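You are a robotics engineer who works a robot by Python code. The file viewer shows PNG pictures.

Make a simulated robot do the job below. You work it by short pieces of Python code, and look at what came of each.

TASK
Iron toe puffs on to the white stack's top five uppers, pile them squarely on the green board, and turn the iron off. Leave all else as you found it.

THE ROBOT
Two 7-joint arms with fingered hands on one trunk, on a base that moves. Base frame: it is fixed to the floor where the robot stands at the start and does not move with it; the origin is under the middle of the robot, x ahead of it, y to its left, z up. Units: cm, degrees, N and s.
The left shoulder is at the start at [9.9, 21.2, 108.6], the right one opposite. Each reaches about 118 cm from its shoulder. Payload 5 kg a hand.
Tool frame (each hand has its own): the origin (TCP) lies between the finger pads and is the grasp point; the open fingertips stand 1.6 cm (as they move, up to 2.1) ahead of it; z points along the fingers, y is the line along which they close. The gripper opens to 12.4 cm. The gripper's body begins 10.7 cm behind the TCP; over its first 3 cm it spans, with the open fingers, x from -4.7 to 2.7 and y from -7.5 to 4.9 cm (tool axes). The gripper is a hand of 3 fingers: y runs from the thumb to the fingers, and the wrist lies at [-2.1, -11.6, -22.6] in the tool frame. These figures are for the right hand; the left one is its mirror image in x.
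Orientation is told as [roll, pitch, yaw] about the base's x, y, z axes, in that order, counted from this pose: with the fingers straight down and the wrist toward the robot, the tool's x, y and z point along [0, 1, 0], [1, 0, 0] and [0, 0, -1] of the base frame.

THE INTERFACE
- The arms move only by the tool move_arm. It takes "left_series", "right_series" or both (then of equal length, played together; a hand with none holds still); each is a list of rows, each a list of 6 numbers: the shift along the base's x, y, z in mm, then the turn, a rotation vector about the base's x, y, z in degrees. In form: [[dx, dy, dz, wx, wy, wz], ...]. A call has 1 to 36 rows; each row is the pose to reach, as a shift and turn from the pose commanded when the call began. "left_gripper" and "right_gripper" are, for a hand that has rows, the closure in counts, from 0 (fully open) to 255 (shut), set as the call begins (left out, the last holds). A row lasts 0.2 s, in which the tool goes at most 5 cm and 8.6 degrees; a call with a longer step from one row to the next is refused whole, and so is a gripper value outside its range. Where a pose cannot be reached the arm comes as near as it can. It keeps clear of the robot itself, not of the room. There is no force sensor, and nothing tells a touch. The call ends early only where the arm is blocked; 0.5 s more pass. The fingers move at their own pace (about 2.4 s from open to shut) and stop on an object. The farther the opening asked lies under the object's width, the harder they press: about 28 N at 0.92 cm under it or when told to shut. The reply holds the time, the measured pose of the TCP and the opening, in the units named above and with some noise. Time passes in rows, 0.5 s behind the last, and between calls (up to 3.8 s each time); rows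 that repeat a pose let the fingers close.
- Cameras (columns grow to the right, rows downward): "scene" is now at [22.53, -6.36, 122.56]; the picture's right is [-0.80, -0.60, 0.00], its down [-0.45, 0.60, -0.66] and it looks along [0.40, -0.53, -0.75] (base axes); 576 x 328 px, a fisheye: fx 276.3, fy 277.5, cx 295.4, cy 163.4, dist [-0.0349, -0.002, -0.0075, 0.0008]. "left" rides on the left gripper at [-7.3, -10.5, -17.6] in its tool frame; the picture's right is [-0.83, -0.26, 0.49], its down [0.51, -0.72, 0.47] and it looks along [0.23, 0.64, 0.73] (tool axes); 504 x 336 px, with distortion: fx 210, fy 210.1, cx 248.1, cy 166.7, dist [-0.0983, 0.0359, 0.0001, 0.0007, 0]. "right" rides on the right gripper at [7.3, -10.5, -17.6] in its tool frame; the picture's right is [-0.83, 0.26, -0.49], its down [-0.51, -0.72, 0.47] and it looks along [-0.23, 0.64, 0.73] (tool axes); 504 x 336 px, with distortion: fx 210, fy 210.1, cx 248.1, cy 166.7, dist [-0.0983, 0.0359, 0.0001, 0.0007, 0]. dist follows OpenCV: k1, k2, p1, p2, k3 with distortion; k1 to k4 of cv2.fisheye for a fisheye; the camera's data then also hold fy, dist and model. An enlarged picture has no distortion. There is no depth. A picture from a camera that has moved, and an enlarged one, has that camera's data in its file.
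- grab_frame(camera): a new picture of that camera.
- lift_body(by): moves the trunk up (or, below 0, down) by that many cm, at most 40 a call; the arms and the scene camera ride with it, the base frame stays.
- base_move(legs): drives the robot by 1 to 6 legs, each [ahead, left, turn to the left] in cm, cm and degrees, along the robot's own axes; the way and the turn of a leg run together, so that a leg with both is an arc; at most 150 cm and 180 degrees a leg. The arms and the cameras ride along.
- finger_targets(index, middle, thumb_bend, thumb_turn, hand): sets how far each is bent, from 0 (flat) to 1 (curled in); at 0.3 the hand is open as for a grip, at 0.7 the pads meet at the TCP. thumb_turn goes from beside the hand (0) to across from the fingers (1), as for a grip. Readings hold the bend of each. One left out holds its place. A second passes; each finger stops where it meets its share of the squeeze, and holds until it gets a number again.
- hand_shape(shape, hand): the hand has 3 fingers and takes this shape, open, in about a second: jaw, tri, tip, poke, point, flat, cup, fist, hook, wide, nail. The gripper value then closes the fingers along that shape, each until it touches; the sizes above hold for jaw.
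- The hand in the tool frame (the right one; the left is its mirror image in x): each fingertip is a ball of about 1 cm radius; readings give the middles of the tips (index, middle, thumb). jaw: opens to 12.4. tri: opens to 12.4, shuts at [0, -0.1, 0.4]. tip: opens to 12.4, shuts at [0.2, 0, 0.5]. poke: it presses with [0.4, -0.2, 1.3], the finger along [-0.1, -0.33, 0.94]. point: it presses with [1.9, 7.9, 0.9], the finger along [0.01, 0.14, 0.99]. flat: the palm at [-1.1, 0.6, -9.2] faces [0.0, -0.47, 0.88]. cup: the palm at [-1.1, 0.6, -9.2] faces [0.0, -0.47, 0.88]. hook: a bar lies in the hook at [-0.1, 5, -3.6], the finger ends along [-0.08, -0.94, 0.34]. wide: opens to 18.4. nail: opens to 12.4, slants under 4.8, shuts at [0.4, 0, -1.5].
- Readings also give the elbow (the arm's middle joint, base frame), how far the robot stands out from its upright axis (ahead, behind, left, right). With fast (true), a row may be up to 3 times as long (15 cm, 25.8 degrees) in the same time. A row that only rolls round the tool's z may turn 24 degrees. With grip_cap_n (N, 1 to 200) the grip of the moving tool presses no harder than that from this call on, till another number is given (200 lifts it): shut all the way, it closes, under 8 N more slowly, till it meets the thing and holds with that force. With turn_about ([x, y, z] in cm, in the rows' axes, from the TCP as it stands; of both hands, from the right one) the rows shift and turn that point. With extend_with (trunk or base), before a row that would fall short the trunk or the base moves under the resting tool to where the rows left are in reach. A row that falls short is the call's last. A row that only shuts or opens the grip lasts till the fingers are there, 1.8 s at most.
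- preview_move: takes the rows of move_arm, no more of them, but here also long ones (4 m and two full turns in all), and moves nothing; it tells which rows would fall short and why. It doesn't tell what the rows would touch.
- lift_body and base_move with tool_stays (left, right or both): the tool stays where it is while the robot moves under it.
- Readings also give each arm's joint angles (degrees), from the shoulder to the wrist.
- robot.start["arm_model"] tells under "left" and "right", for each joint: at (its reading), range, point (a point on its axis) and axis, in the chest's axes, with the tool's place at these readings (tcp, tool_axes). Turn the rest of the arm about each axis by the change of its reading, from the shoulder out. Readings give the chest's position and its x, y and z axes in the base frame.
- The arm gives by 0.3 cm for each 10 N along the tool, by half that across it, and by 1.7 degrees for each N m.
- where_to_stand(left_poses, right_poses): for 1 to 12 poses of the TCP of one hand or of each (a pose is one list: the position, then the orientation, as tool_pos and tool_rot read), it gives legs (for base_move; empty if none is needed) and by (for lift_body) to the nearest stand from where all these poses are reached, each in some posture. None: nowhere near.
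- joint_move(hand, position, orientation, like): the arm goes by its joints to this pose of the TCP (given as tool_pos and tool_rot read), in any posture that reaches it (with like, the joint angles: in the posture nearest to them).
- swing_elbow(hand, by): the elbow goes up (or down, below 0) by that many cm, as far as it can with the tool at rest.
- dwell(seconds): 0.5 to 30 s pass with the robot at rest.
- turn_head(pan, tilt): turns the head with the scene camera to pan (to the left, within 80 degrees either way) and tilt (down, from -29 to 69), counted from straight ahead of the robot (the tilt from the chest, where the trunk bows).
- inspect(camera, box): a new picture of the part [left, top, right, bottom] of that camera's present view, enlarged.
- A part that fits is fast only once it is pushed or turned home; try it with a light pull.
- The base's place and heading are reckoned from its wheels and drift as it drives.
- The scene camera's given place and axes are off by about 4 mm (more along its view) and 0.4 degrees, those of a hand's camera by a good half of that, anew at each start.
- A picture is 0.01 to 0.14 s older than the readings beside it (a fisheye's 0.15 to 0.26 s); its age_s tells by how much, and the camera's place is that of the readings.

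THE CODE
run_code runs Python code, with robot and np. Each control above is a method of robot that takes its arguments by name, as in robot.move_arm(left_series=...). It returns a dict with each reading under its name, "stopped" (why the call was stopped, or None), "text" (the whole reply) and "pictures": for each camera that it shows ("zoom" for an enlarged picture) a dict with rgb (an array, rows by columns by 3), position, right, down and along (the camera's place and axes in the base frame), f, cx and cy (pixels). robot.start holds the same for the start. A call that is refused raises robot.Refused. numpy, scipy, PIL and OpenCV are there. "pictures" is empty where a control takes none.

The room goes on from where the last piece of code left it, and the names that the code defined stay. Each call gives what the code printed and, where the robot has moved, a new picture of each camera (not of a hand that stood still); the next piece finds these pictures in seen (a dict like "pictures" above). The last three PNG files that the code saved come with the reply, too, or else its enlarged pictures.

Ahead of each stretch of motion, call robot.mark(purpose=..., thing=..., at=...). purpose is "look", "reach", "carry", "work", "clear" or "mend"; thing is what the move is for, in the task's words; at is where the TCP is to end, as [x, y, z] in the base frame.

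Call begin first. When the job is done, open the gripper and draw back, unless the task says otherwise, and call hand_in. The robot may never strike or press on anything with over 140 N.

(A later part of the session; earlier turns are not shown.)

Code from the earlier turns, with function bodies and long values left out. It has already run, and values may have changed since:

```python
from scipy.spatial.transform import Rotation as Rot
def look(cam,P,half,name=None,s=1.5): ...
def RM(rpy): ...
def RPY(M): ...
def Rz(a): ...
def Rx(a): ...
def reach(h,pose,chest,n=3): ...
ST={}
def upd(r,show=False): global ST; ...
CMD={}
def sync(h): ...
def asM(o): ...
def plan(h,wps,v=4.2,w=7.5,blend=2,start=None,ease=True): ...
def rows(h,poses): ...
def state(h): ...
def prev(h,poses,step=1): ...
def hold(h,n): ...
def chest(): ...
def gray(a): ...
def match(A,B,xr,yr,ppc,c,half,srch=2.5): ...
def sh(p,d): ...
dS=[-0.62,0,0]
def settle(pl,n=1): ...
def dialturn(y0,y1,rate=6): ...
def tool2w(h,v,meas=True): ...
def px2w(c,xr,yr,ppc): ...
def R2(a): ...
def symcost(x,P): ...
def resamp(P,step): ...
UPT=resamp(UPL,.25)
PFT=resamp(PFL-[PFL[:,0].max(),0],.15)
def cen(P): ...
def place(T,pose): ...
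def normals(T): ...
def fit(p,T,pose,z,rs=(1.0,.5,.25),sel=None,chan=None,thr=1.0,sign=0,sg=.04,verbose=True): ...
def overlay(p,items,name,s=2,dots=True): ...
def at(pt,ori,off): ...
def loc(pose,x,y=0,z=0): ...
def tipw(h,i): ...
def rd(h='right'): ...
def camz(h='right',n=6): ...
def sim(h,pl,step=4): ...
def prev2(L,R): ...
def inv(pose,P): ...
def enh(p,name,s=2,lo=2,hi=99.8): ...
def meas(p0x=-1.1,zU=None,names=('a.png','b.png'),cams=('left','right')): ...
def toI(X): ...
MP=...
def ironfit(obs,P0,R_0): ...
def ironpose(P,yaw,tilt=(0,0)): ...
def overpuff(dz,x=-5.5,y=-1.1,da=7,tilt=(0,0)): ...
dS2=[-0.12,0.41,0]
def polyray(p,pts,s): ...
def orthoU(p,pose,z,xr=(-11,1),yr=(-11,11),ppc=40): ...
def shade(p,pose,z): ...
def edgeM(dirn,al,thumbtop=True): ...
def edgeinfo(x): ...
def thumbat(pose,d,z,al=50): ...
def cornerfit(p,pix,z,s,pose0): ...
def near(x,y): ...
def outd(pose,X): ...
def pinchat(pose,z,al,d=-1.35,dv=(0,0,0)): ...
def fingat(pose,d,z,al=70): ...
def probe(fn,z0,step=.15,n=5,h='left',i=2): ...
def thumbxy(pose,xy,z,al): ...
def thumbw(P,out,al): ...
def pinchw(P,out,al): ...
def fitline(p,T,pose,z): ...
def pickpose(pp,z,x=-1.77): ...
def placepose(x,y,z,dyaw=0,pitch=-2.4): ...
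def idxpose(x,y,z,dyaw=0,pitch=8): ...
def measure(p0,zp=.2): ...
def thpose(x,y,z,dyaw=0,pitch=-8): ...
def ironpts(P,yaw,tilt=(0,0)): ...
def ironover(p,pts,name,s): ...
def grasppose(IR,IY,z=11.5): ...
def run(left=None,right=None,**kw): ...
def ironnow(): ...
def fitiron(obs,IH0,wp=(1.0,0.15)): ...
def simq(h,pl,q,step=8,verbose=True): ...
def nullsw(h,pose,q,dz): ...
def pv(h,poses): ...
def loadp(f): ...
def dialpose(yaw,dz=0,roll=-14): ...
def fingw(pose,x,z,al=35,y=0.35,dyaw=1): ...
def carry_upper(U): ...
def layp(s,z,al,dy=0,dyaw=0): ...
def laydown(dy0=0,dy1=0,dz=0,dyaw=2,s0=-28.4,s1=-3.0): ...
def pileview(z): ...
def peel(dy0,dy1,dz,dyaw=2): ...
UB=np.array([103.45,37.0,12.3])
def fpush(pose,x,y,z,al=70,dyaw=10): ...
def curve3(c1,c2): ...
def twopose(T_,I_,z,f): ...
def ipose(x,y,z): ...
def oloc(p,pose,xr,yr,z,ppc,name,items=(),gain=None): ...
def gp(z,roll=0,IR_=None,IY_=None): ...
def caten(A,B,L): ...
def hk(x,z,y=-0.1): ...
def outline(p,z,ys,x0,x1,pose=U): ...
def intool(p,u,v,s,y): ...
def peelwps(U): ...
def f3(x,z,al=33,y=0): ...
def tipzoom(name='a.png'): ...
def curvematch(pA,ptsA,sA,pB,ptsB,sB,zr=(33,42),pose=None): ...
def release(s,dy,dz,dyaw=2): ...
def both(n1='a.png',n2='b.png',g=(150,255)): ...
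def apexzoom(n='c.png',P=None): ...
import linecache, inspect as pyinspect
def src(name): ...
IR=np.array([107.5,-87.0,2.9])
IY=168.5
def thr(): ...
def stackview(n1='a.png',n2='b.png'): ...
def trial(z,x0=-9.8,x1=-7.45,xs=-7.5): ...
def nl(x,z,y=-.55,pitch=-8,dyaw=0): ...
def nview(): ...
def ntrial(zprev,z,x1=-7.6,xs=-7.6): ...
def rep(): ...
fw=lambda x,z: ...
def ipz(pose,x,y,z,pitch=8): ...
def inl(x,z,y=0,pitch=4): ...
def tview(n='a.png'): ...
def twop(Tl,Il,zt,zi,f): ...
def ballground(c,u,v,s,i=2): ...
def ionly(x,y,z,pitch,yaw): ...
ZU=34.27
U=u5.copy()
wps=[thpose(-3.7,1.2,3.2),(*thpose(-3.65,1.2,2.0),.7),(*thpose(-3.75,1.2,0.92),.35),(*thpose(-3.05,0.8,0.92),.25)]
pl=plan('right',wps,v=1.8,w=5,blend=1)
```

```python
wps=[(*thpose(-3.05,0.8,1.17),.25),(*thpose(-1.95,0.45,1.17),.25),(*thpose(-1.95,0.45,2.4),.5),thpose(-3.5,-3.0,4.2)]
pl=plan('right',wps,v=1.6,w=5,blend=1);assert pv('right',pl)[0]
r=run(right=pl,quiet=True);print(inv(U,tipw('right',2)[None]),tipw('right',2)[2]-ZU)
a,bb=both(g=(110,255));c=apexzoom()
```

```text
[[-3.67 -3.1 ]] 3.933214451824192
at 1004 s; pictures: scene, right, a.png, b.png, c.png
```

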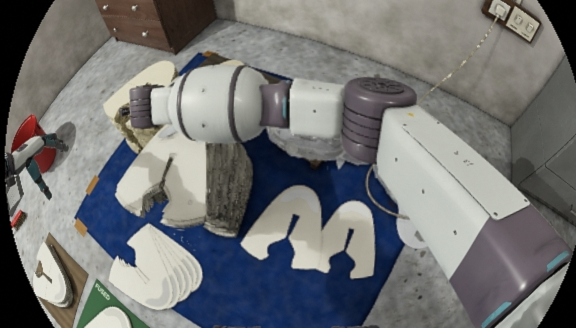

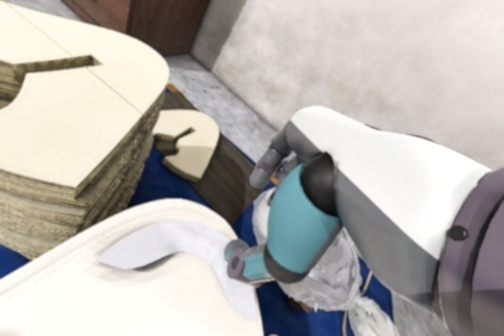

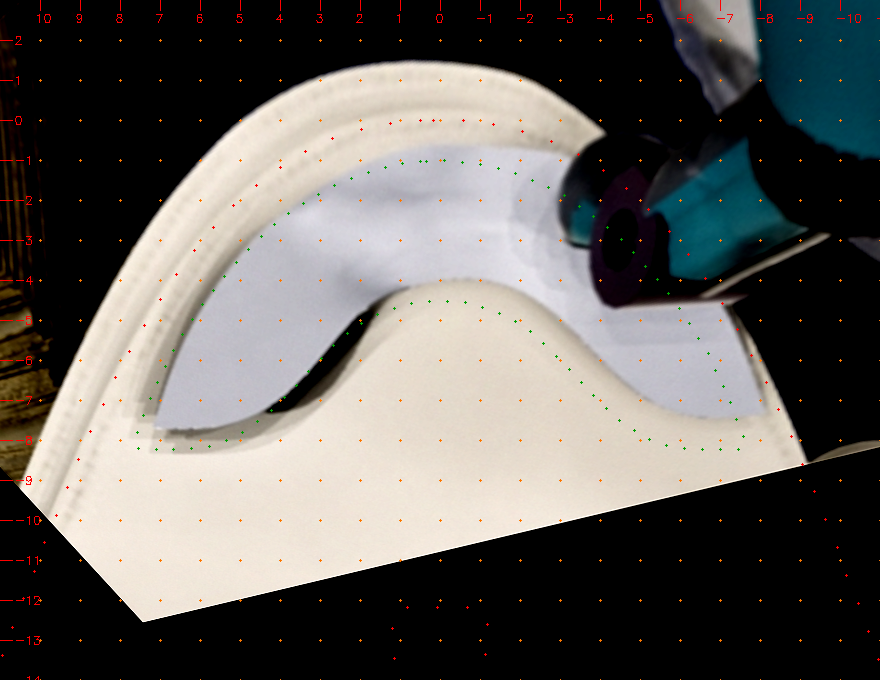

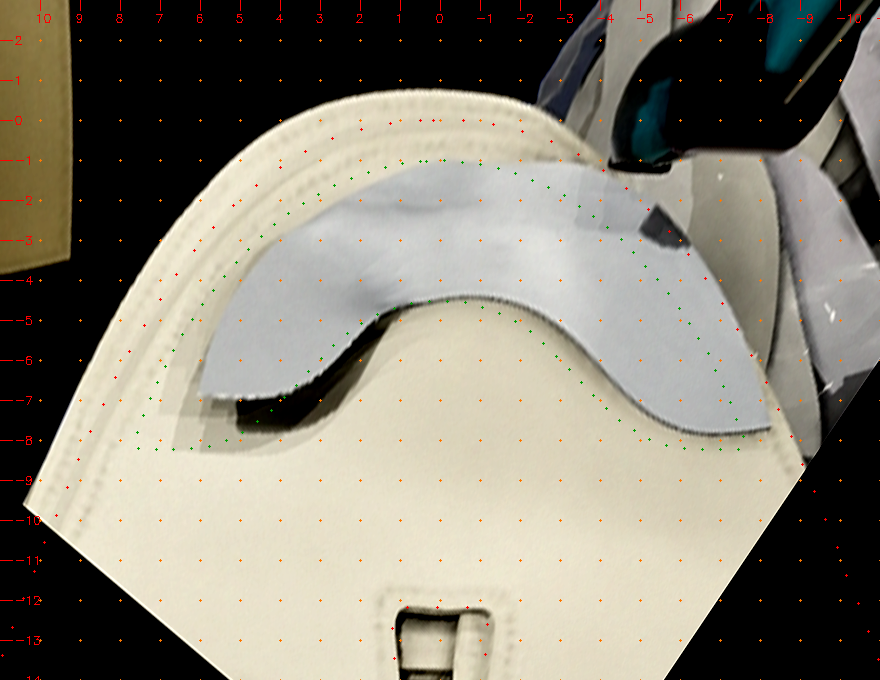

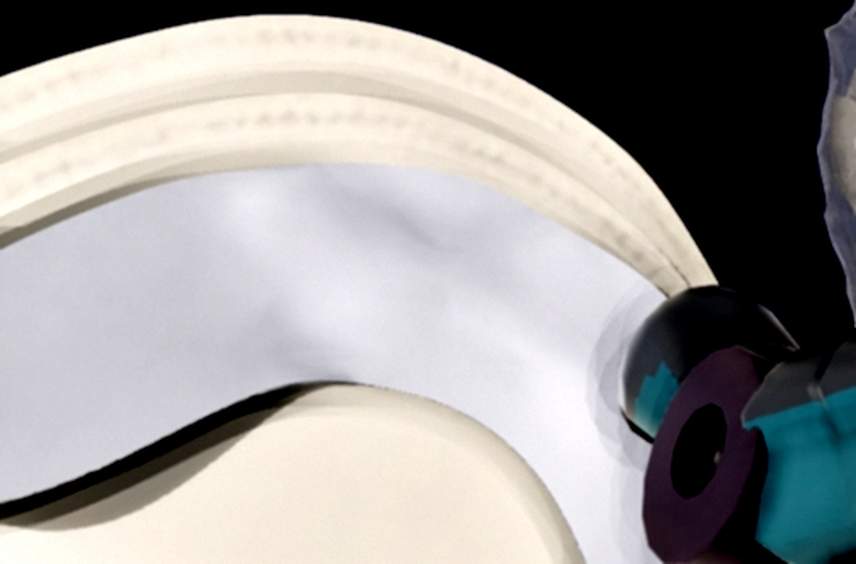

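```python
wps=[thpose(-4.3,-4.9,2.4),(*thpose(-4.3,-4.9,1.6),.6),(*thpose(-4.3,-4.9,1.13),.3),(*thpose(-4.85,-4.35,1.13),.2)]
pl=plan('right',wps,v=1.2,w=5,blend=1);pl+=[pl[-1]]
pl+=plan('right',[(*thpose(-4.85,-4.35,2.3),.5),thpose(-4.5,-7.5,6.0)],v=1.8,blend=1,start=pl[-1]);assert pv('right',pl)[0]
r=run(right=pl,quiet=True)
a,bb=both(g=(110,255));c=apexzoom()
```

```text
at 1008 s; pictures: scene, right, a.png, b.png, c.png
```

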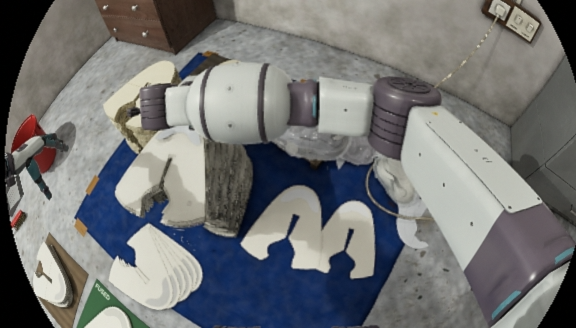

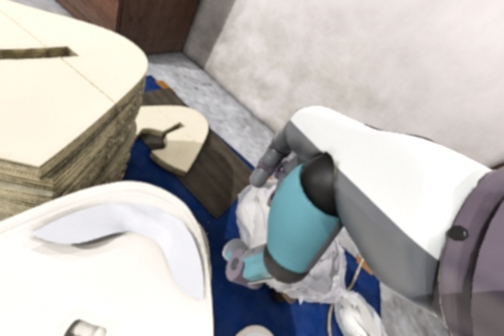

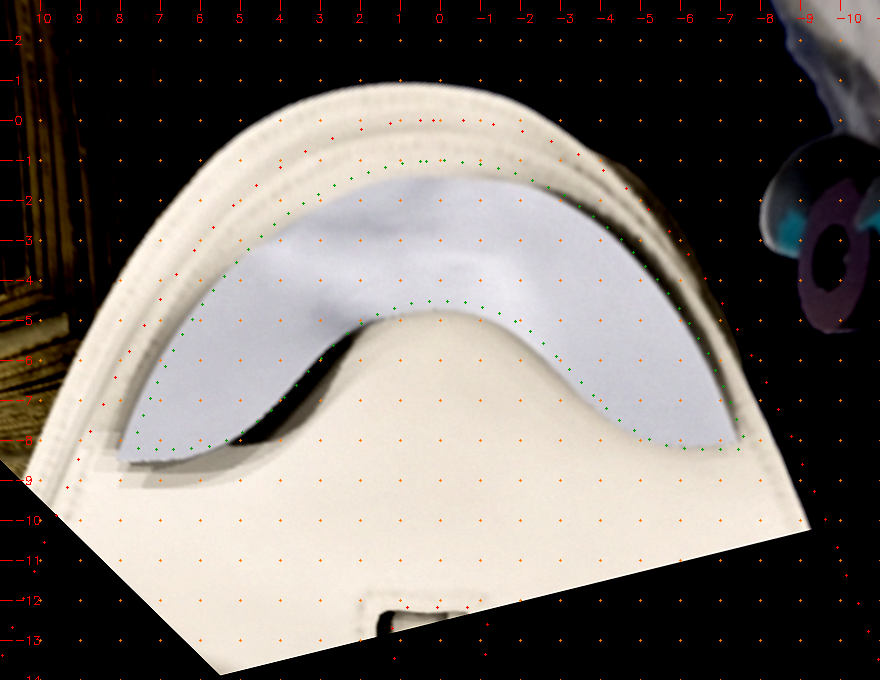

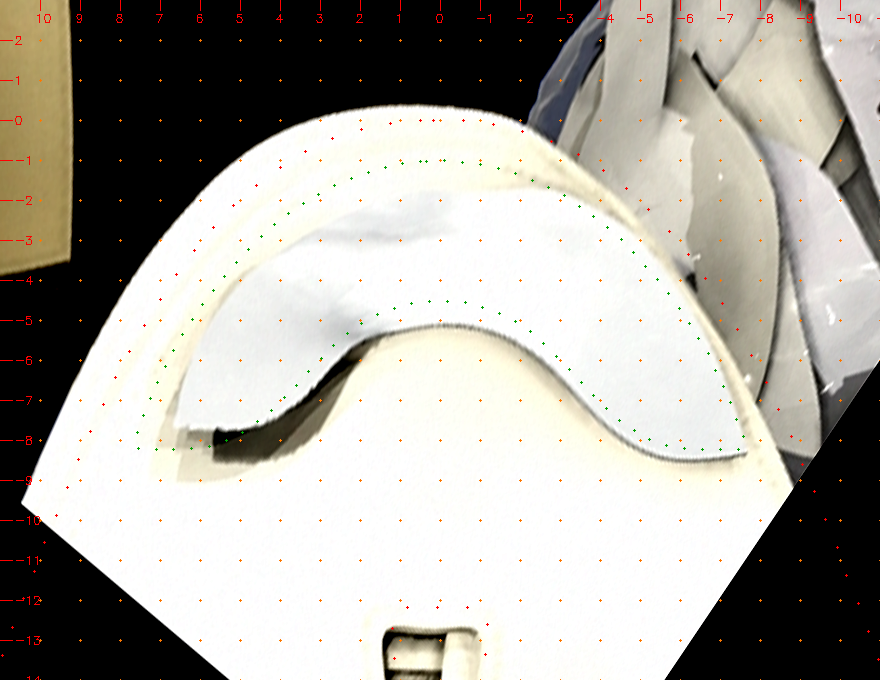

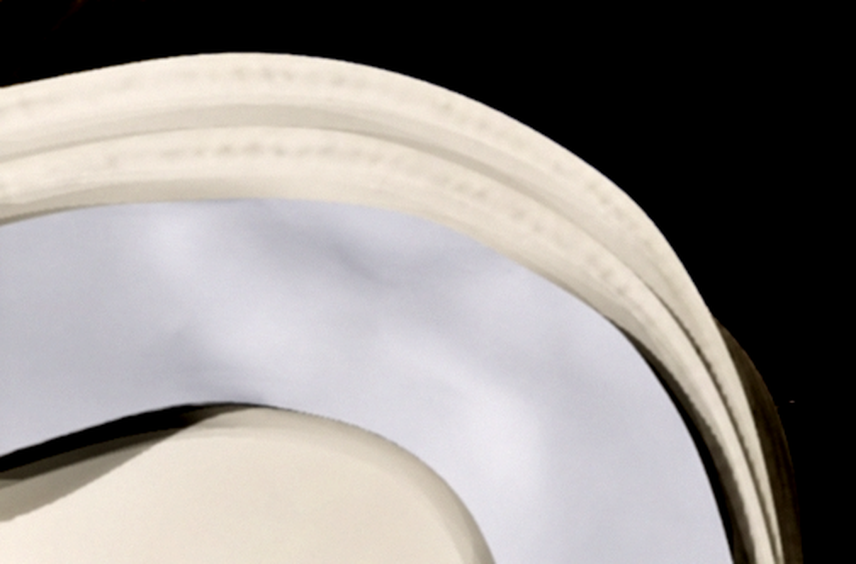

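```python
U=np.r_[loc(U,-.15,.2)[:2],U[2]]
ROLL=-2
robot.mark(purpose="reach",thing="iron",at=list(map(float,gp(11.6)[0])))
w=[([108,8,44],[0,0,18]),([111,-45,35],[0,0,52]),([109,-78,25],[0,0,74])]
pl=plan('right',w+[gp(19,ROLL)],v=4.6)
ok,rr=pv('right',pl+plan('right',[gp(11.4,ROLL)],start=pl[-1]));print(ok,rr['text'][:200]);assert ok
P,M=CMD['right'];print(P,[tipw('right',i) for i in range(3)])
r=upd(robot.hand_shape(shape='jaw',hand='right'))
r=run(right=pl,rg=80,grip_cap_n=40,quiet=True);print(rd(),ST['right_joint angles'])
b=look('right',[108,-87,8],110);s=look('scene',[108,-87,7],32)
pts={k:IR+Rz(IY)@v for k,v in MP.items()}
ironover(b,pts,'a.png',1.6);ironover(sh(s,dS),pts,'b.png',1.2)
ps=look('scene',loc(UB,-10,0,34.3),50);p=sh(ps,dS2)
u5=fit(p,UPT,U,ZU,rs=(.35,.2,.12),sel=(UPT[:,0]<-10)&(UPT[:,1]<8));print(u5,U)
oloc(p,u5,(-16,4),(-12,12),ZU,36,'c.png',[(UPT,(255,0,0)),(PFT+[-1,0],(0,160,0))],gain=(130,230))
```

```text
True every row is in reach
right fingertips at the last pose, as now bent (base frame): [[108.6, -82.9, 11.3], [108.8, -87.6, 16.9], [106.8, -91.2, 11.5]]
[105.75  30.17  40.44] [array([109.71,  31.  ,  41.18]), array([104.82,  28.61,  45.93]), array([101.44,  29.33,  40.14])]
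tcp [107.75, -86.95, 18.59] cmdz 19.00 rot [-1.9, -0.3, 78.4] | idx [107.87 -81.67  18.17] th [106.71 -92.14  18.23] | tips [0.96, 5.19, 0.42] [-0.01, -5.3, 0.33] w 8.43 [19.4, 73.8, -19.7, 50.0, -25.4, 62.5, 47.0]
fit [104.1   37.49  12.7 ] n 216 / 309 inl 174 med 0.021
[104.1   37.49  12.7 ] [104.14  37.7   13.07]
at 1017 s; pictures: scene, right, a.png, b.png, c.png
```

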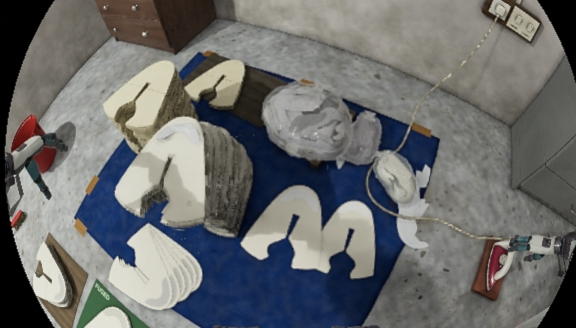

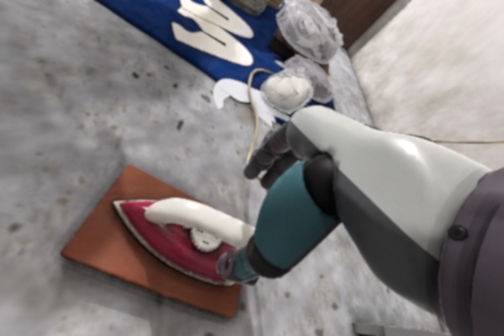

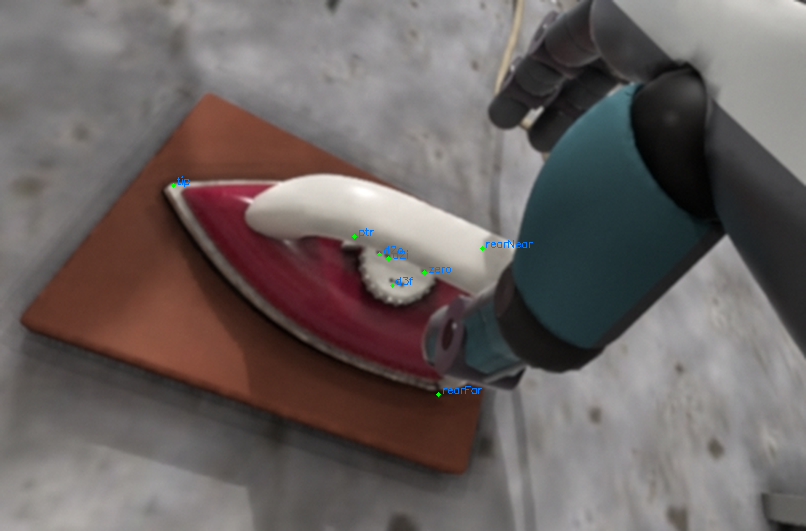

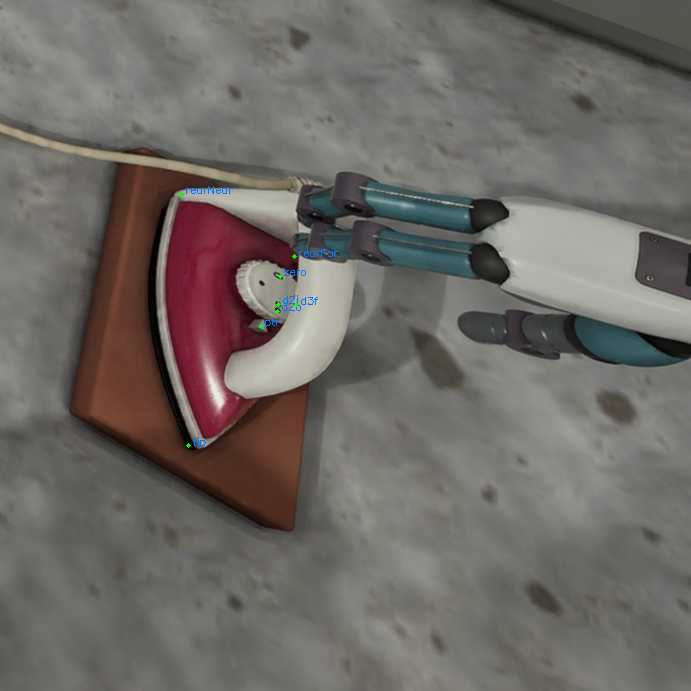

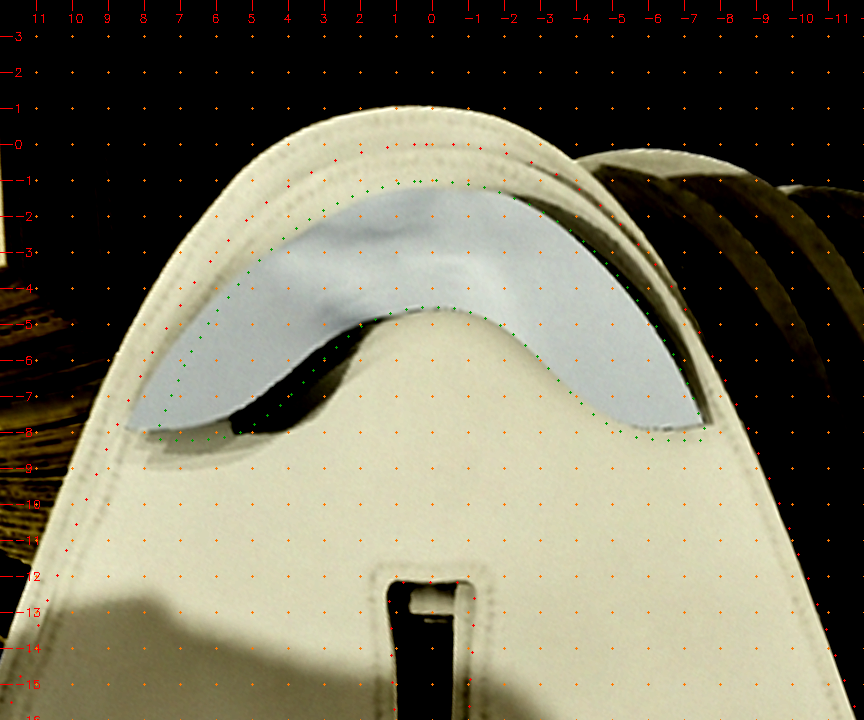

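```python
U=u5.copy()
IH=(np.array([1.25,.05,7.45]),np.array([[0.99,-0.13,-0.1],[-0.13,-0.99,-0.01],[-0.09,0.03,-1.]]));IH=(IH[0],Rot.from_matrix(IH[1]).as_matrix())
print(RPY(ironpose(IR,IY)[1]),ironpose(IR,IY)[0],gp(11.6,ROLL)[0])
OP=dict(x=-4.85,y=-1.4,da=5.0)
endw=[ironpose(loc(U,-5.1,-5,ZU+10),U[2]+97),(*overpuff(4.5,**OP),2.2)]
pre=plan('right',[gp(11.6,ROLL),gp(15,ROLL),(np.array([109,-83.5,23]),RM([-2,0,77]))],v=3)
for w in ([([112,-66,32],156),([113,-38,41],132),([110,0,46],116)],):
    pl=plan('right',[ironpose(*x) for x in w]+endw,v=4.4,start=pre[-1])
    ok,rr=pv('right',pre+pl+plan('right',[overpuff(-.3,**OP)],start=pl[-1]));print(ok,len(pl),rr['text'][:300]);simq('right',pre+pl,np.array(ST['right_joint angles']),5)
print(robot.start['arm_model']['right']['range'])
```

```text
[-5.52  0.8  70.97] [108.02 -87.12  10.44] [107.95 -87.1   11.6 ]
True 34 every row is in reach
right fingertips at the last pose, as now bent (base frame): [[104.6, 36.4, 40.6], [105.0, 34.1, 40.8], [94.4, 33.7, 41.0]]
Traceback (most recent call last):
  File "code423", line 9, in <module>
    ok,rr=pv('right',pre+pl+plan('right',[overpuff(-.3,**OP)],start=pl[-1]));print(ok,len(pl),rr['text'][:300]);simq('right',pre+pl,np.array(ST['right_joint angles']),5)
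                                                                                                                ~~~~^^^^^^^^^^^^^^^^^^^^^^^^^^^^^^^^^^^^^^^^^^^^^^^^^^^^^
  File "code184", line 4, in simq
    q0=q;q,e,el=ik(h,P,M,chest(),q);worst=max(worst,e);mx=max(mx,abs(q-q0).max())
                ~~^^^^^^^^^^^^^^^^^
  File "code12", line 19, in ik
    x,m,P,A=fk(h,q,True)
            ~~^^^^^^^^^^
TypeError: 'numpy.ndarray' object is not callable
at 1017 s; pictures: scene
```

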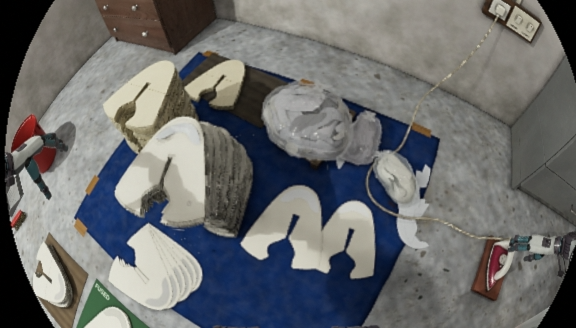

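```python
import ast
src12=''.join(linecache.cache['code12'][2]);tree=ast.parse(src12)
for node in tree.body:
    if isinstance(node,ast.FunctionDef) and node.name=='fk': exec(compile(ast.Module([node],[]),'code12','exec'),globals())
simq('right',pre+pl,np.array(ST['right_joint angles']),6)
pl=plan('right',[gp(11.6,ROLL)],v=2,blend=1.5);assert pv('right',pl)[0]
r=run(right=pl,quiet=True)
r=run(right=[pl[-1]]*9,rg=255,grip_cap_n=40,quiet=True);print(rd(),ST['right_bend'])
assert ST['right_gripper_width']<0.9
robot.mark(purpose="carry",thing="iron",at=list(map(float,overpuff(4,**OP)[0])))
pl=plan('right',[(*gp(15,ROLL),1.2),(np.array([109,-83.5,23]),RM([-2,0,77]),2.5)],v=2,blend=1.5);assert pv('right',pl)[0]
r=run(right=pl,quiet=True);print(rd(),ST['right_joint angles'])
Pi,Ri,pts=ironnow()
b=look('right',Pi+Ri@[3,0,3],120);s=look('scene',Pi+Ri@[2,0,4],38)
ironover(b,pts,'a.png',1.6);ironover(sh(s,dS),pts,'b.png',1.3)
c=look('right',pts['d2o'],25,'c.png',1.3)
```

```text
0 [ 21.  73. -20.  49. -27.  63.  47.] 0.0 [ 80.24 -80.36  71.05]
   6 [ 12.  78. -16.  58. -20.  57.  48.] 0.0 [ 80.73 -81.43  75.22]
   12 [  9. 110. -43.  89.  43.  41.  21.] 0.02 [ 93.55 -75.2   95.64]
   18 [ 74. 108. -69. 124.  59. -13.  17.] 0.01 [ 80.22 -81.68  96.72]
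   24 [ 95.  79. -67. 139.  37. -67.  59.] 0.0 [ 93.41 -75.76  78.74]
   30 [ 105.   37.  -70.  127.   32. -104.   75.] 0.0 [108.21 -47.61  65.95]
   36 [ 109.    4.  -76.  101.   26. -112.   84.] 0.0 [105.42 -20.45  64.49]
   42 [ 108.  -10.  -79.   80.   22. -106.   87.] 0.01 [ 99.02 -10.19  64.1 ]
tcp [107.67, -87.08, 11.28] cmdz 11.60 rot [-1.8, -0.1, 78.5] | idx [106.96 -85.81  10.81] th [107.38 -88.48  11.09] | tips [0.96, 1.1, 0.44] [0.01, -1.43, 0.19] w 0.70 [0.7, 0.71, 0.65, 1.0]
tcp [108.59, -83.41, 22.77] cmdz 23.00 rot [-1.7, -0.1, 77.0] | idx [108.19 -82.25  22.34] th [108.27 -84.72  22.61] | tips [0.66, 1.04, 0.41] [0.02, -1.35, 0.16] w 0.69 [2.7, 84.9, -16.7, 63.6, -7.5, 53.3, 43.6]
at 1027 s; pictures: scene, right, a.png, b.png, c.png
```

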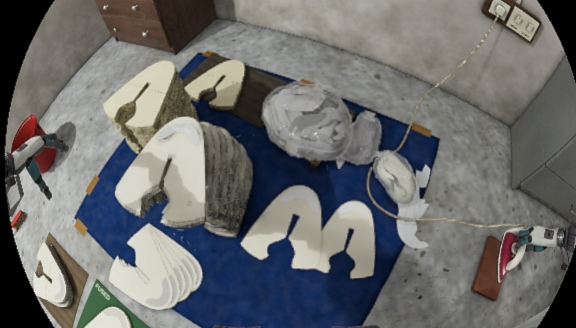

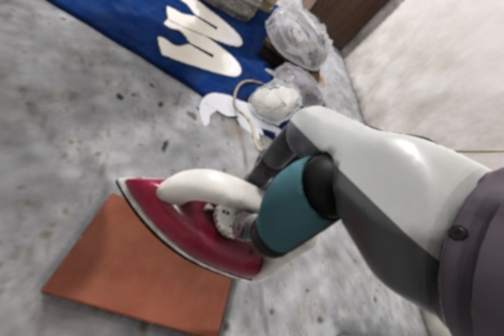

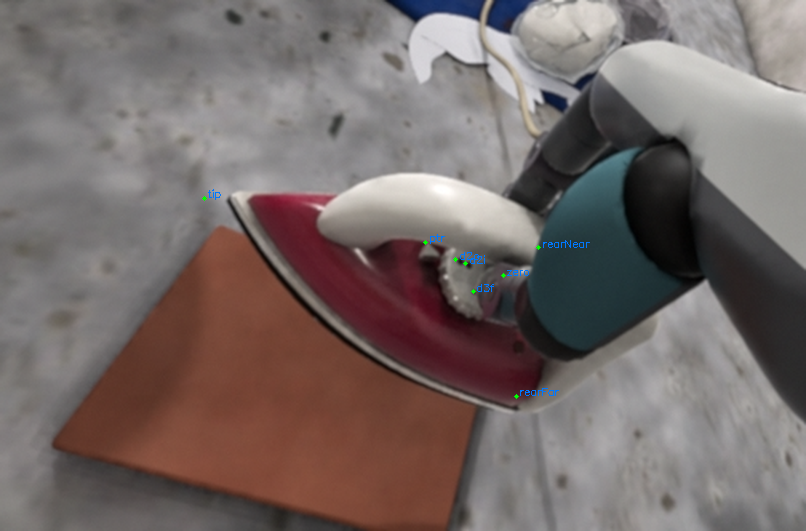

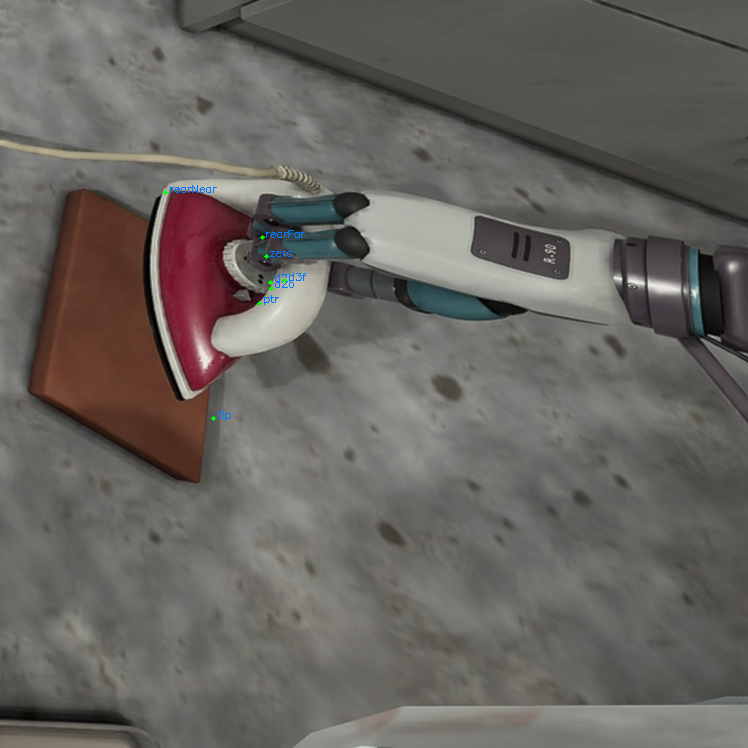

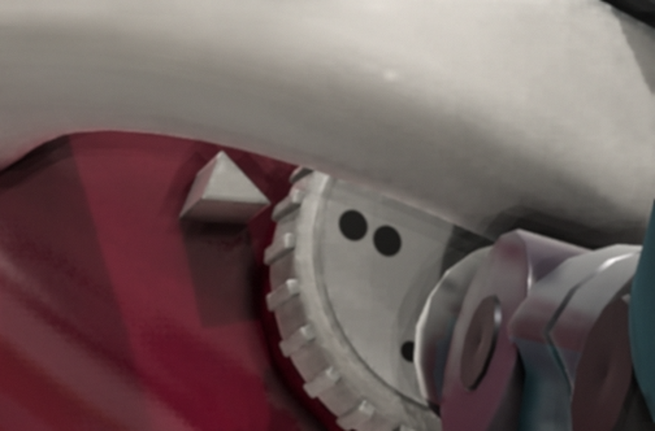

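```python
sS=sh(s,dS)
obs=[(b,1.6,'tip',(229,200)),(c,1.3,'d2o',(352,225)),(c,1.3,'d2i',(387,241)),(c,1.3,'d3f',(409,351)),(b,1.6,'rearFar',(517,409)),(sS,1.3,'tip',(182,400)),(sS,1.3,'ptr',(243,295)),(sS,1.3,'rearNear',(163,190))]
IH=fitiron(obs,IH);IH=fitiron(obs,IH)
print(IH[0],Rot.from_matrix(ironnow()[1]).as_euler('xyz',degrees=True))
endw=[ironpose(loc(U,-5.1,-5,ZU+10),U[2]+97),(*overpuff(4.5,**OP),2.2)]
best=None
for w in ([([112,-66,32],156),([113,-38,41],132),([110,0,46],116)],[([112,-66,30],150),([115,-38,38],128),([111,0,44],114)],[([114,-68,28],150),([118,-38,36],125),([113,0,43],112)]):
    pl=plan('right',[ironpose(*x) for x in w]+endw,v=4.4)
    ok,rr=pv('right',pl+plan('right',[overpuff(-.3,**OP)],start=pl[-1]));print(ok,len(pl),rr['text'][:200])
    if ok: best=pl;break
if best:
    r=run(right=best,quiet=True);print(rd(),ST['right_joint angles'])
    Pi,Ri,pts=ironnow()
    b=look('right',Pi+Ri@[3,0,3],120);a=look('left',Pi+Ri@[3,0,2],60)
    ironover(b,pts,'b.png',1.6);ironover(a,pts,'a.png',1.6)
    c=look('left',pts['d2o'],14,'c.png',1.2)
```

```text
dx [-0.76  0.03  0.94  3.41 -3.46  4.92] res [ 0.15 -0.03 -0.18 -0.01 -0.13  0.03 -0.09  0.01 -0.03 -0.04  0.17  0.13 -0.29 -0.08  0.16 -0.59]
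dx [-0.   -0.01  0.01  0.17 -0.02  0.04] res [ 0.15 -0.02 -0.18 -0.01 -0.13  0.03 -0.09  0.01 -0.04 -0.03  0.16  0.13 -0.31 -0.09  0.15 -0.58]
[0.49 0.07 8.4 ] [  2.33  -0.51 169.35]
True 34 every row is in reach
right fingertips at the last pose, as now bent (base frame): [[100.0, 35.9, 41.7], [100.0, 33.6, 41.9], [97.8, 34.5, 41.8]]
tcp [99.07, 34.77, 46.96] cmdz 47.17 rot [-1.7, -2.6, 15.0] | idx [99.93 35.35 46.53] th [97.82 34.46 46.72] | tips [0.35, 0.96, 0.46] [0.03, -1.3, 0.18] w 0.66 [114.6, -7.3, -88.4, 85.1, 28.4, -99.2, 94.6]
at 1036 s; pictures: scene, right, b.png, a.png, c.png
```

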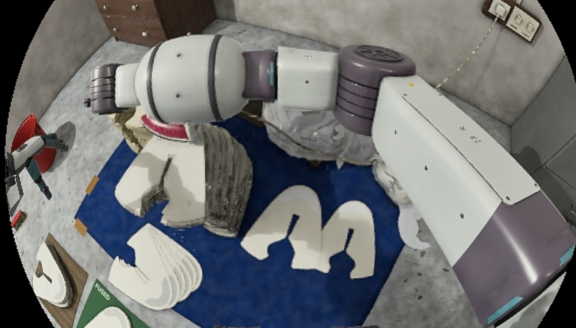

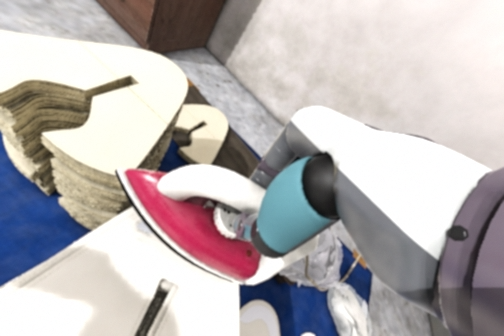

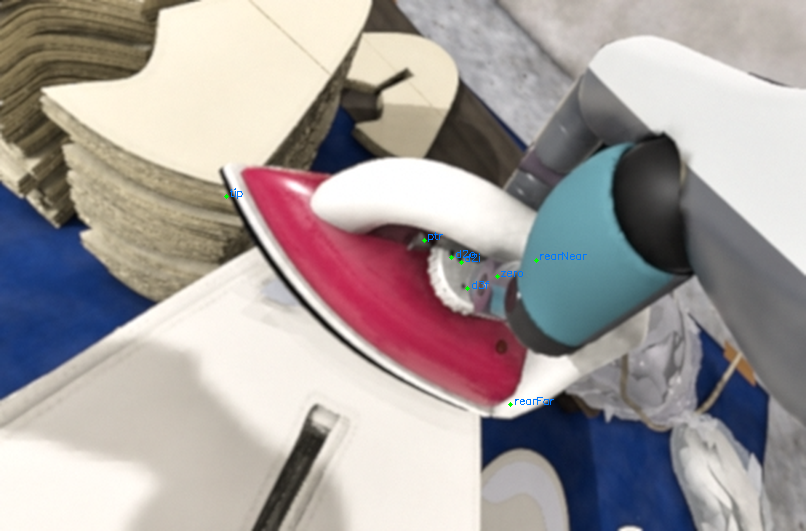

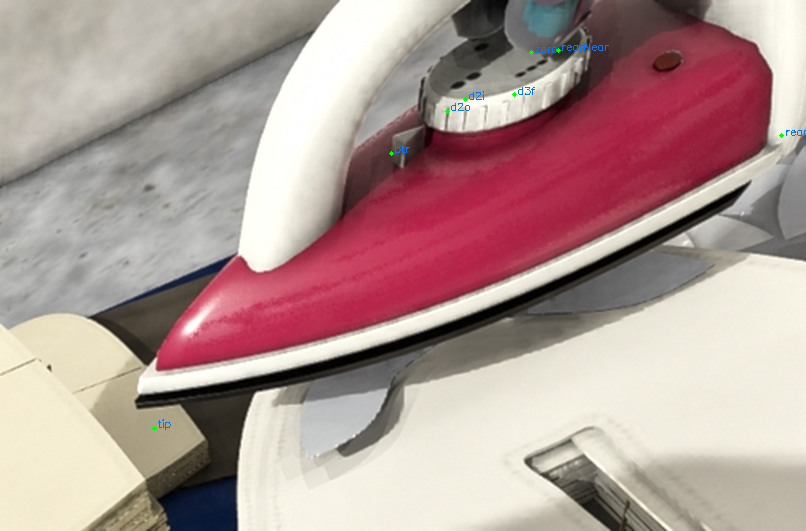

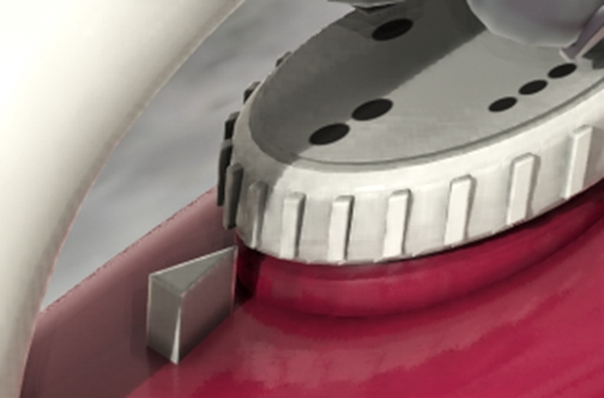

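```python
import inspect as _ins, linecache
ks=[k for k in linecache.cache if k.startswith('code')]
obs=[(a,1.6,'tip',(137,405)),(a,1.6,'d2o',(455,88)),(a,1.6,'d2i',(474,77)),(a,1.6,'d3f',(521,73)),(a,1.6,'rearFar',(780,143)),(b,1.6,'tip',(221,171)),(b,1.6,'rearFar',(497,417)),(c,1.2,'d2o',(329,133)),(c,1.2,'d2i',(372,109)),(c,1.2,'d3f',(502,104))]
IHs=IH
IH=fitiron(obs,IH);IH=fitiron(obs,IH)
Pi,Ri,pts=ironnow()
print(IH[0],Pi,Rot.from_matrix(Ri).as_euler('xyz',degrees=True),{k:v.round(2) for k,v in pts.items()})
print('target',loc(U,OP['x'],OP['y'],ZU+4.5),U[2]+95)
ironover(b,pts,'b.png',1.6);ironover(a,pts,'a.png',1.6);ironover(c,pts,'c.png',1.2)
# earlier press code
for k in ks:
    t=''.join(linecache.cache[k][2])
    if 'overpuff(-.3' in t and 'dwell' in t: last=(k,t)
print(last[0]);print(last[1])
```

```text
dx [ 0.5  -0.51 -1.08 -2.2   3.2   3.34] res [-0.29 -0.28 -0.06 -0.01 -0.06 -0.    0.05  0.13  0.14  0.08 -0.01  0.17  0.24 -0.09 -0.16  0.06  0.   -0.04  0.12 -0.01]
dx [ 0.02 -0.01 -0.06 -0.7  -0.26  0.17] res [-0.33 -0.29 -0.06 -0.02 -0.06 -0.01  0.05  0.14  0.14  0.07 -0.03  0.13  0.22 -0.07 -0.16  0.06  0.01 -0.05  0.12 -0.  ]
[ 1.01 -0.45  7.25] [98.75 35.51 39.67] [ -3.23  -3.47 104.22] {'tip': array([95.58, 48.23, 40.5 ]), 'd2o': array([98.02, 36.59, 45.25]), 'd2i': array([98.17, 36.02, 45.22]), 'd3f': array([97.19, 34.99, 45.1 ]), 'zero': array([98.94, 33.87, 45.09]), 'rearFar': array([96.09, 28.12, 39.72]), 'rearNear': array([105.11,  30.74,  40.98]), 'ptr': array([98.12, 38.29, 44.82])}
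target [99.68 35.06 38.77] 107.69817816642727
code343
OP2=dict(x=-6.4,y=0.0,da=6)
robot.mark(purpose="work",thing="iron on toe puff",at=list(map(float,overpuff(-.3,**OP2)[0])))
pl=plan('right',[overpuff(2.5,**OP2),(*overpuff(-.28,**OP2),.8)],v=2.6,w=4,blend=1);ok,rr=pv('right',pl);print(ok,rr['text'][:200]);assert ok
r=run(right=pl,quiet=True);print(rd());t0=ST['clock']
a=look('left',loc(U,-5,2,ZU+1),55,'c.png',1.6)
r=upd(robot.dwell(seconds=3.6))
robot.mark(purpose="carry",thing="iron",at=[108.0,-87.0,10.6])
pl=plan('right',[(*overpuff(2.0,**OP2),1.2),ironpose(loc(U,-2.5,-8,ZU+10),U[2]+98)],v=3,blend=1);assert pv('right',pl)[0]
r=run(right=pl,quiet=True);print(ST['clock']-t0)
a=look('left',loc(U,-4,0,ZU+1),45,'a.png',1.6)
oloc(a,U,(-14,3),(-11,11),ZU+.05,40,'b.png',[],gain=(120,255))
at 1036 s; pictures: b.png, a.png, c.png
```

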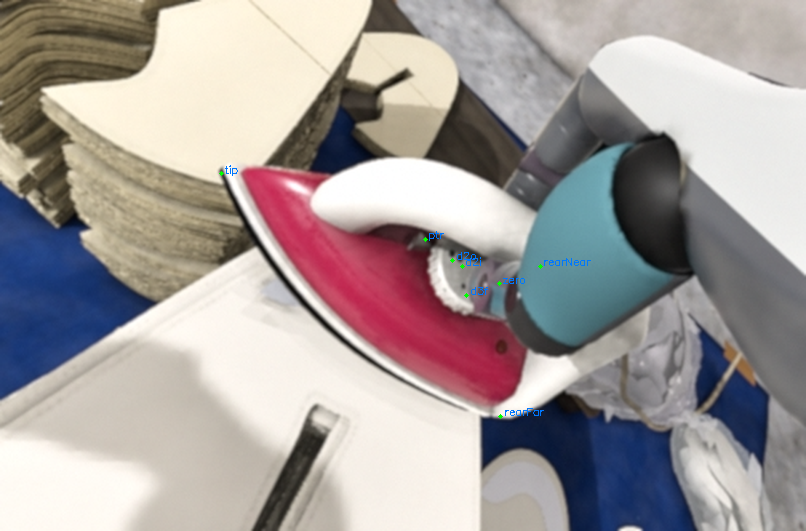

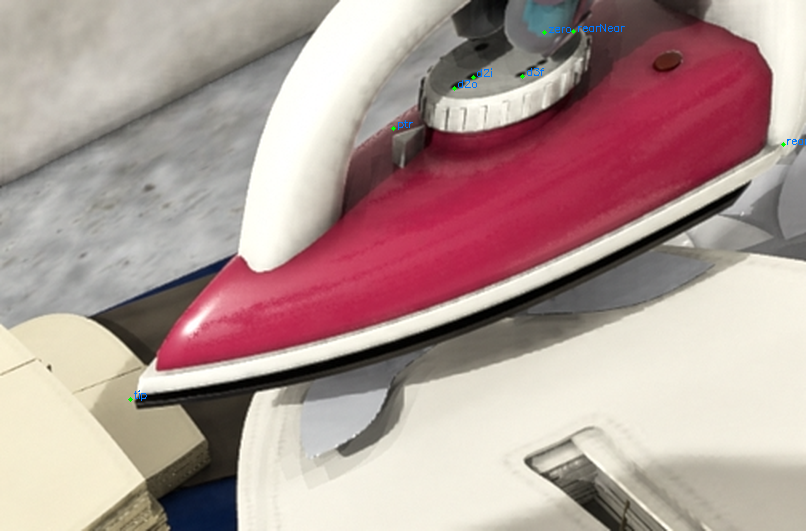

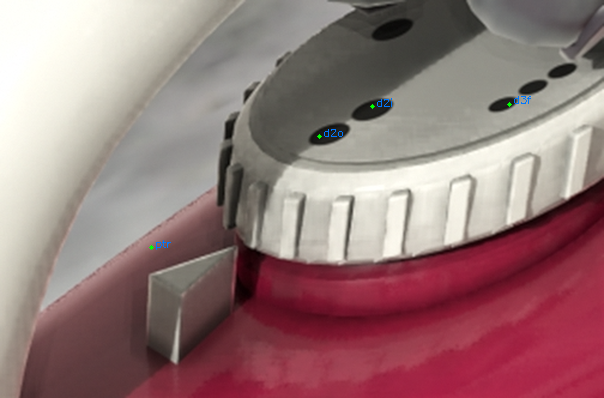

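```python
robot.mark(purpose="work",thing="iron on toe puff",at=list(map(float,overpuff(-.3,**OP)[0])))
pl=plan('right',[(*overpuff(2.0,**OP),1.6),(*overpuff(-.3,**OP),.8)],v=2.0,w=3,blend=1);ok,rr=pv('right',pl);print(ok,rr['text'][:200]);assert ok
r=run(right=pl,quiet=True);print(rd());t0=ST['clock']
a=look('left',loc(U,-5,2,ZU+1),55,'c.png',1.6)
r=upd(robot.dwell(seconds=4.3))
robot.mark(purpose="carry",thing="iron",at=[108.0,-87.0,10.6])
pl=plan('right',[(*overpuff(2.0,**OP),1.2),ironpose(loc(U,-3.5,-7,ZU+9.5),U[2]+97)],v=3,blend=1);assert pv('right',pl)[0]
r=run(right=pl,quiet=True);print(ST['clock']-t0)
a=look('left',loc(U,-4,0,ZU+1),45,'a.png',1.6)
oloc(a,U,(-14,3),(-11,11),ZU+.05,40,'b.png',[],gain=(120,255))
```

```text
True every row is in reach
right fingertips at the last pose, as now bent (base frame): [[100.9, 35.7, 40.7], [101.0, 33.7, 40.8], [98.9, 34.5, 40.9]]
tcp [100.35, 35.17, 41.82] cmdz 41.28 rot [-4.9, 0.0, 18.2] | idx [100.99  35.82  41.53] th [99.16 34.52 41.71] | tips [0.44, 0.81, 0.25] [-0.24, -1.33, 0.13] w 0.71
6.2999999999999545
at 1044 s; pictures: scene, right, c.png, a.png, b.png
```

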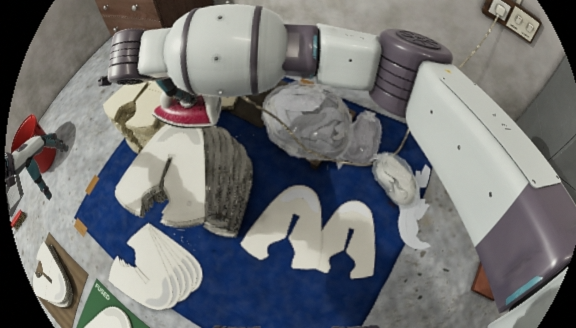

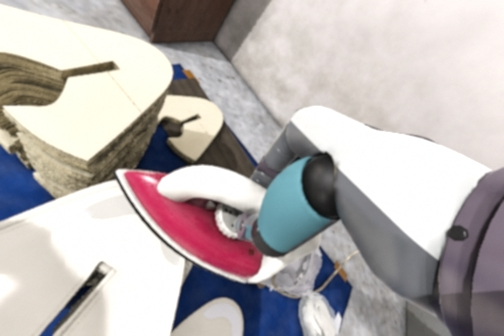

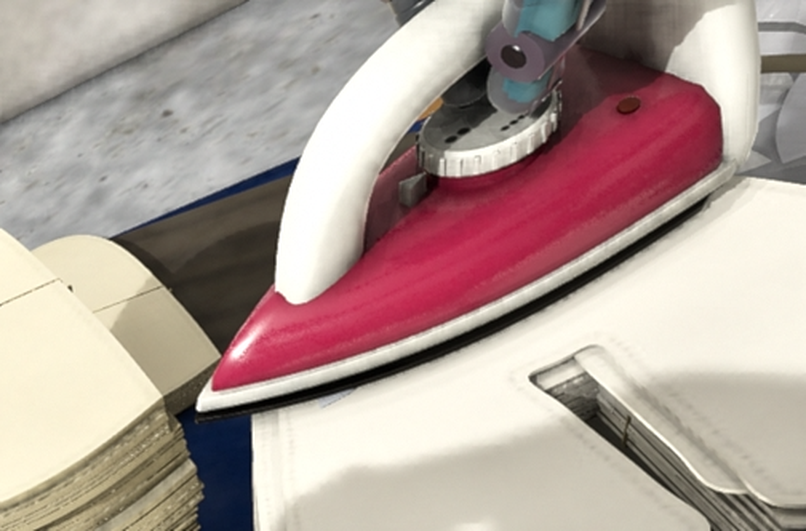

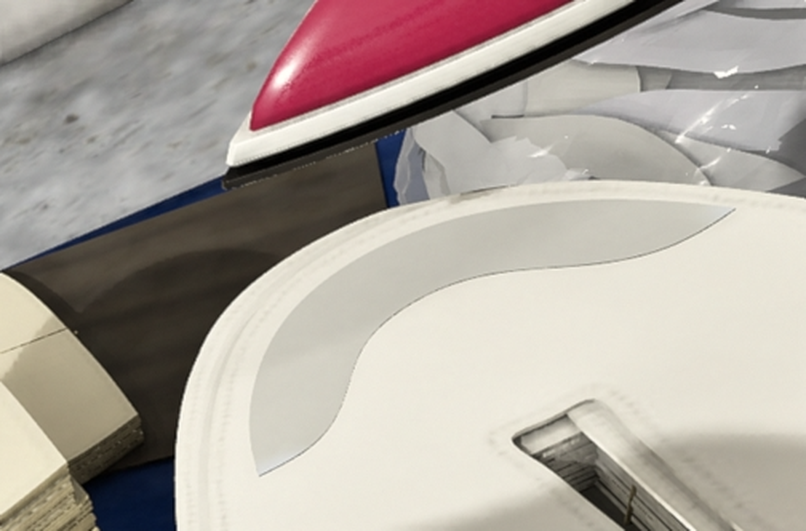

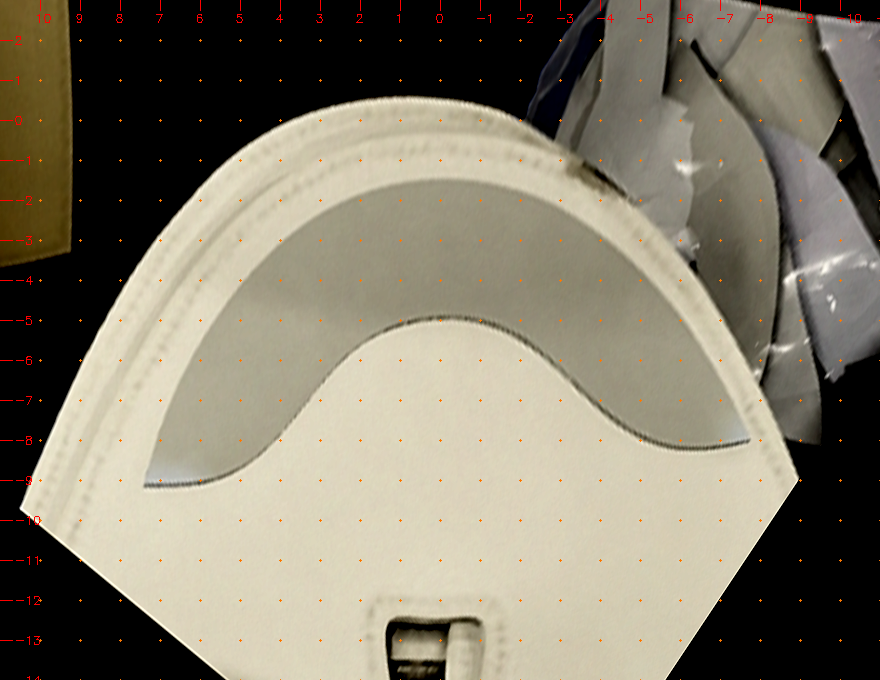

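```python
OP2=dict(x=-6.6,y=-1.7,da=4)
robot.mark(purpose="work",thing="iron on toe puff",at=list(map(float,overpuff(-.3,**OP2)[0])))
pl=plan('right',[overpuff(2.5,**OP2),(*overpuff(-.28,**OP2),.8)],v=2.6,w=4,blend=1);ok,rr=pv('right',pl);print(ok,rr['text'][:200]);assert ok
r=run(right=pl,quiet=True);print(rd());t0=ST['clock']
a=look('left',loc(U,-5,2,ZU+1),55,'c.png',1.6)
r=upd(robot.dwell(seconds=3.2))
robot.mark(purpose="carry",thing="iron",at=[108.0,-87.0,10.6])
pl=plan('right',[(*overpuff(2.0,**OP2),1.2),ironpose(loc(U,-2.5,-8,ZU+10),U[2]+98)],v=3,blend=1);assert pv('right',pl)[0]
r=run(right=pl,quiet=True);print(ST['clock']-t0)
a=look('left',loc(U,-4,0,ZU+1),45,'a.png',1.6)
oloc(a,U,(-14,3),(-11,11),ZU+.05,40,'b.png',[],gain=(120,255))
```

```text
True every row is in reach
right fingertips at the last pose, as now bent (base frame): [[99.0, 34.9, 40.7], [99.1, 32.9, 41.1], [97.4, 33.8, 40.9]]
tcp [98.55, 34.51, 41.74] cmdz 41.30 rot [-4.5, -0.3, 17.4] | idx [98.97 35.65 41.3 ] th [97.45 33.92 41.67] | tips [0.99, 0.74, 0.37] [-0.23, -1.23, 0.08] w 0.72
5.2999999999999545
at 1051 s; pictures: scene, right, c.png, a.png, b.png
```

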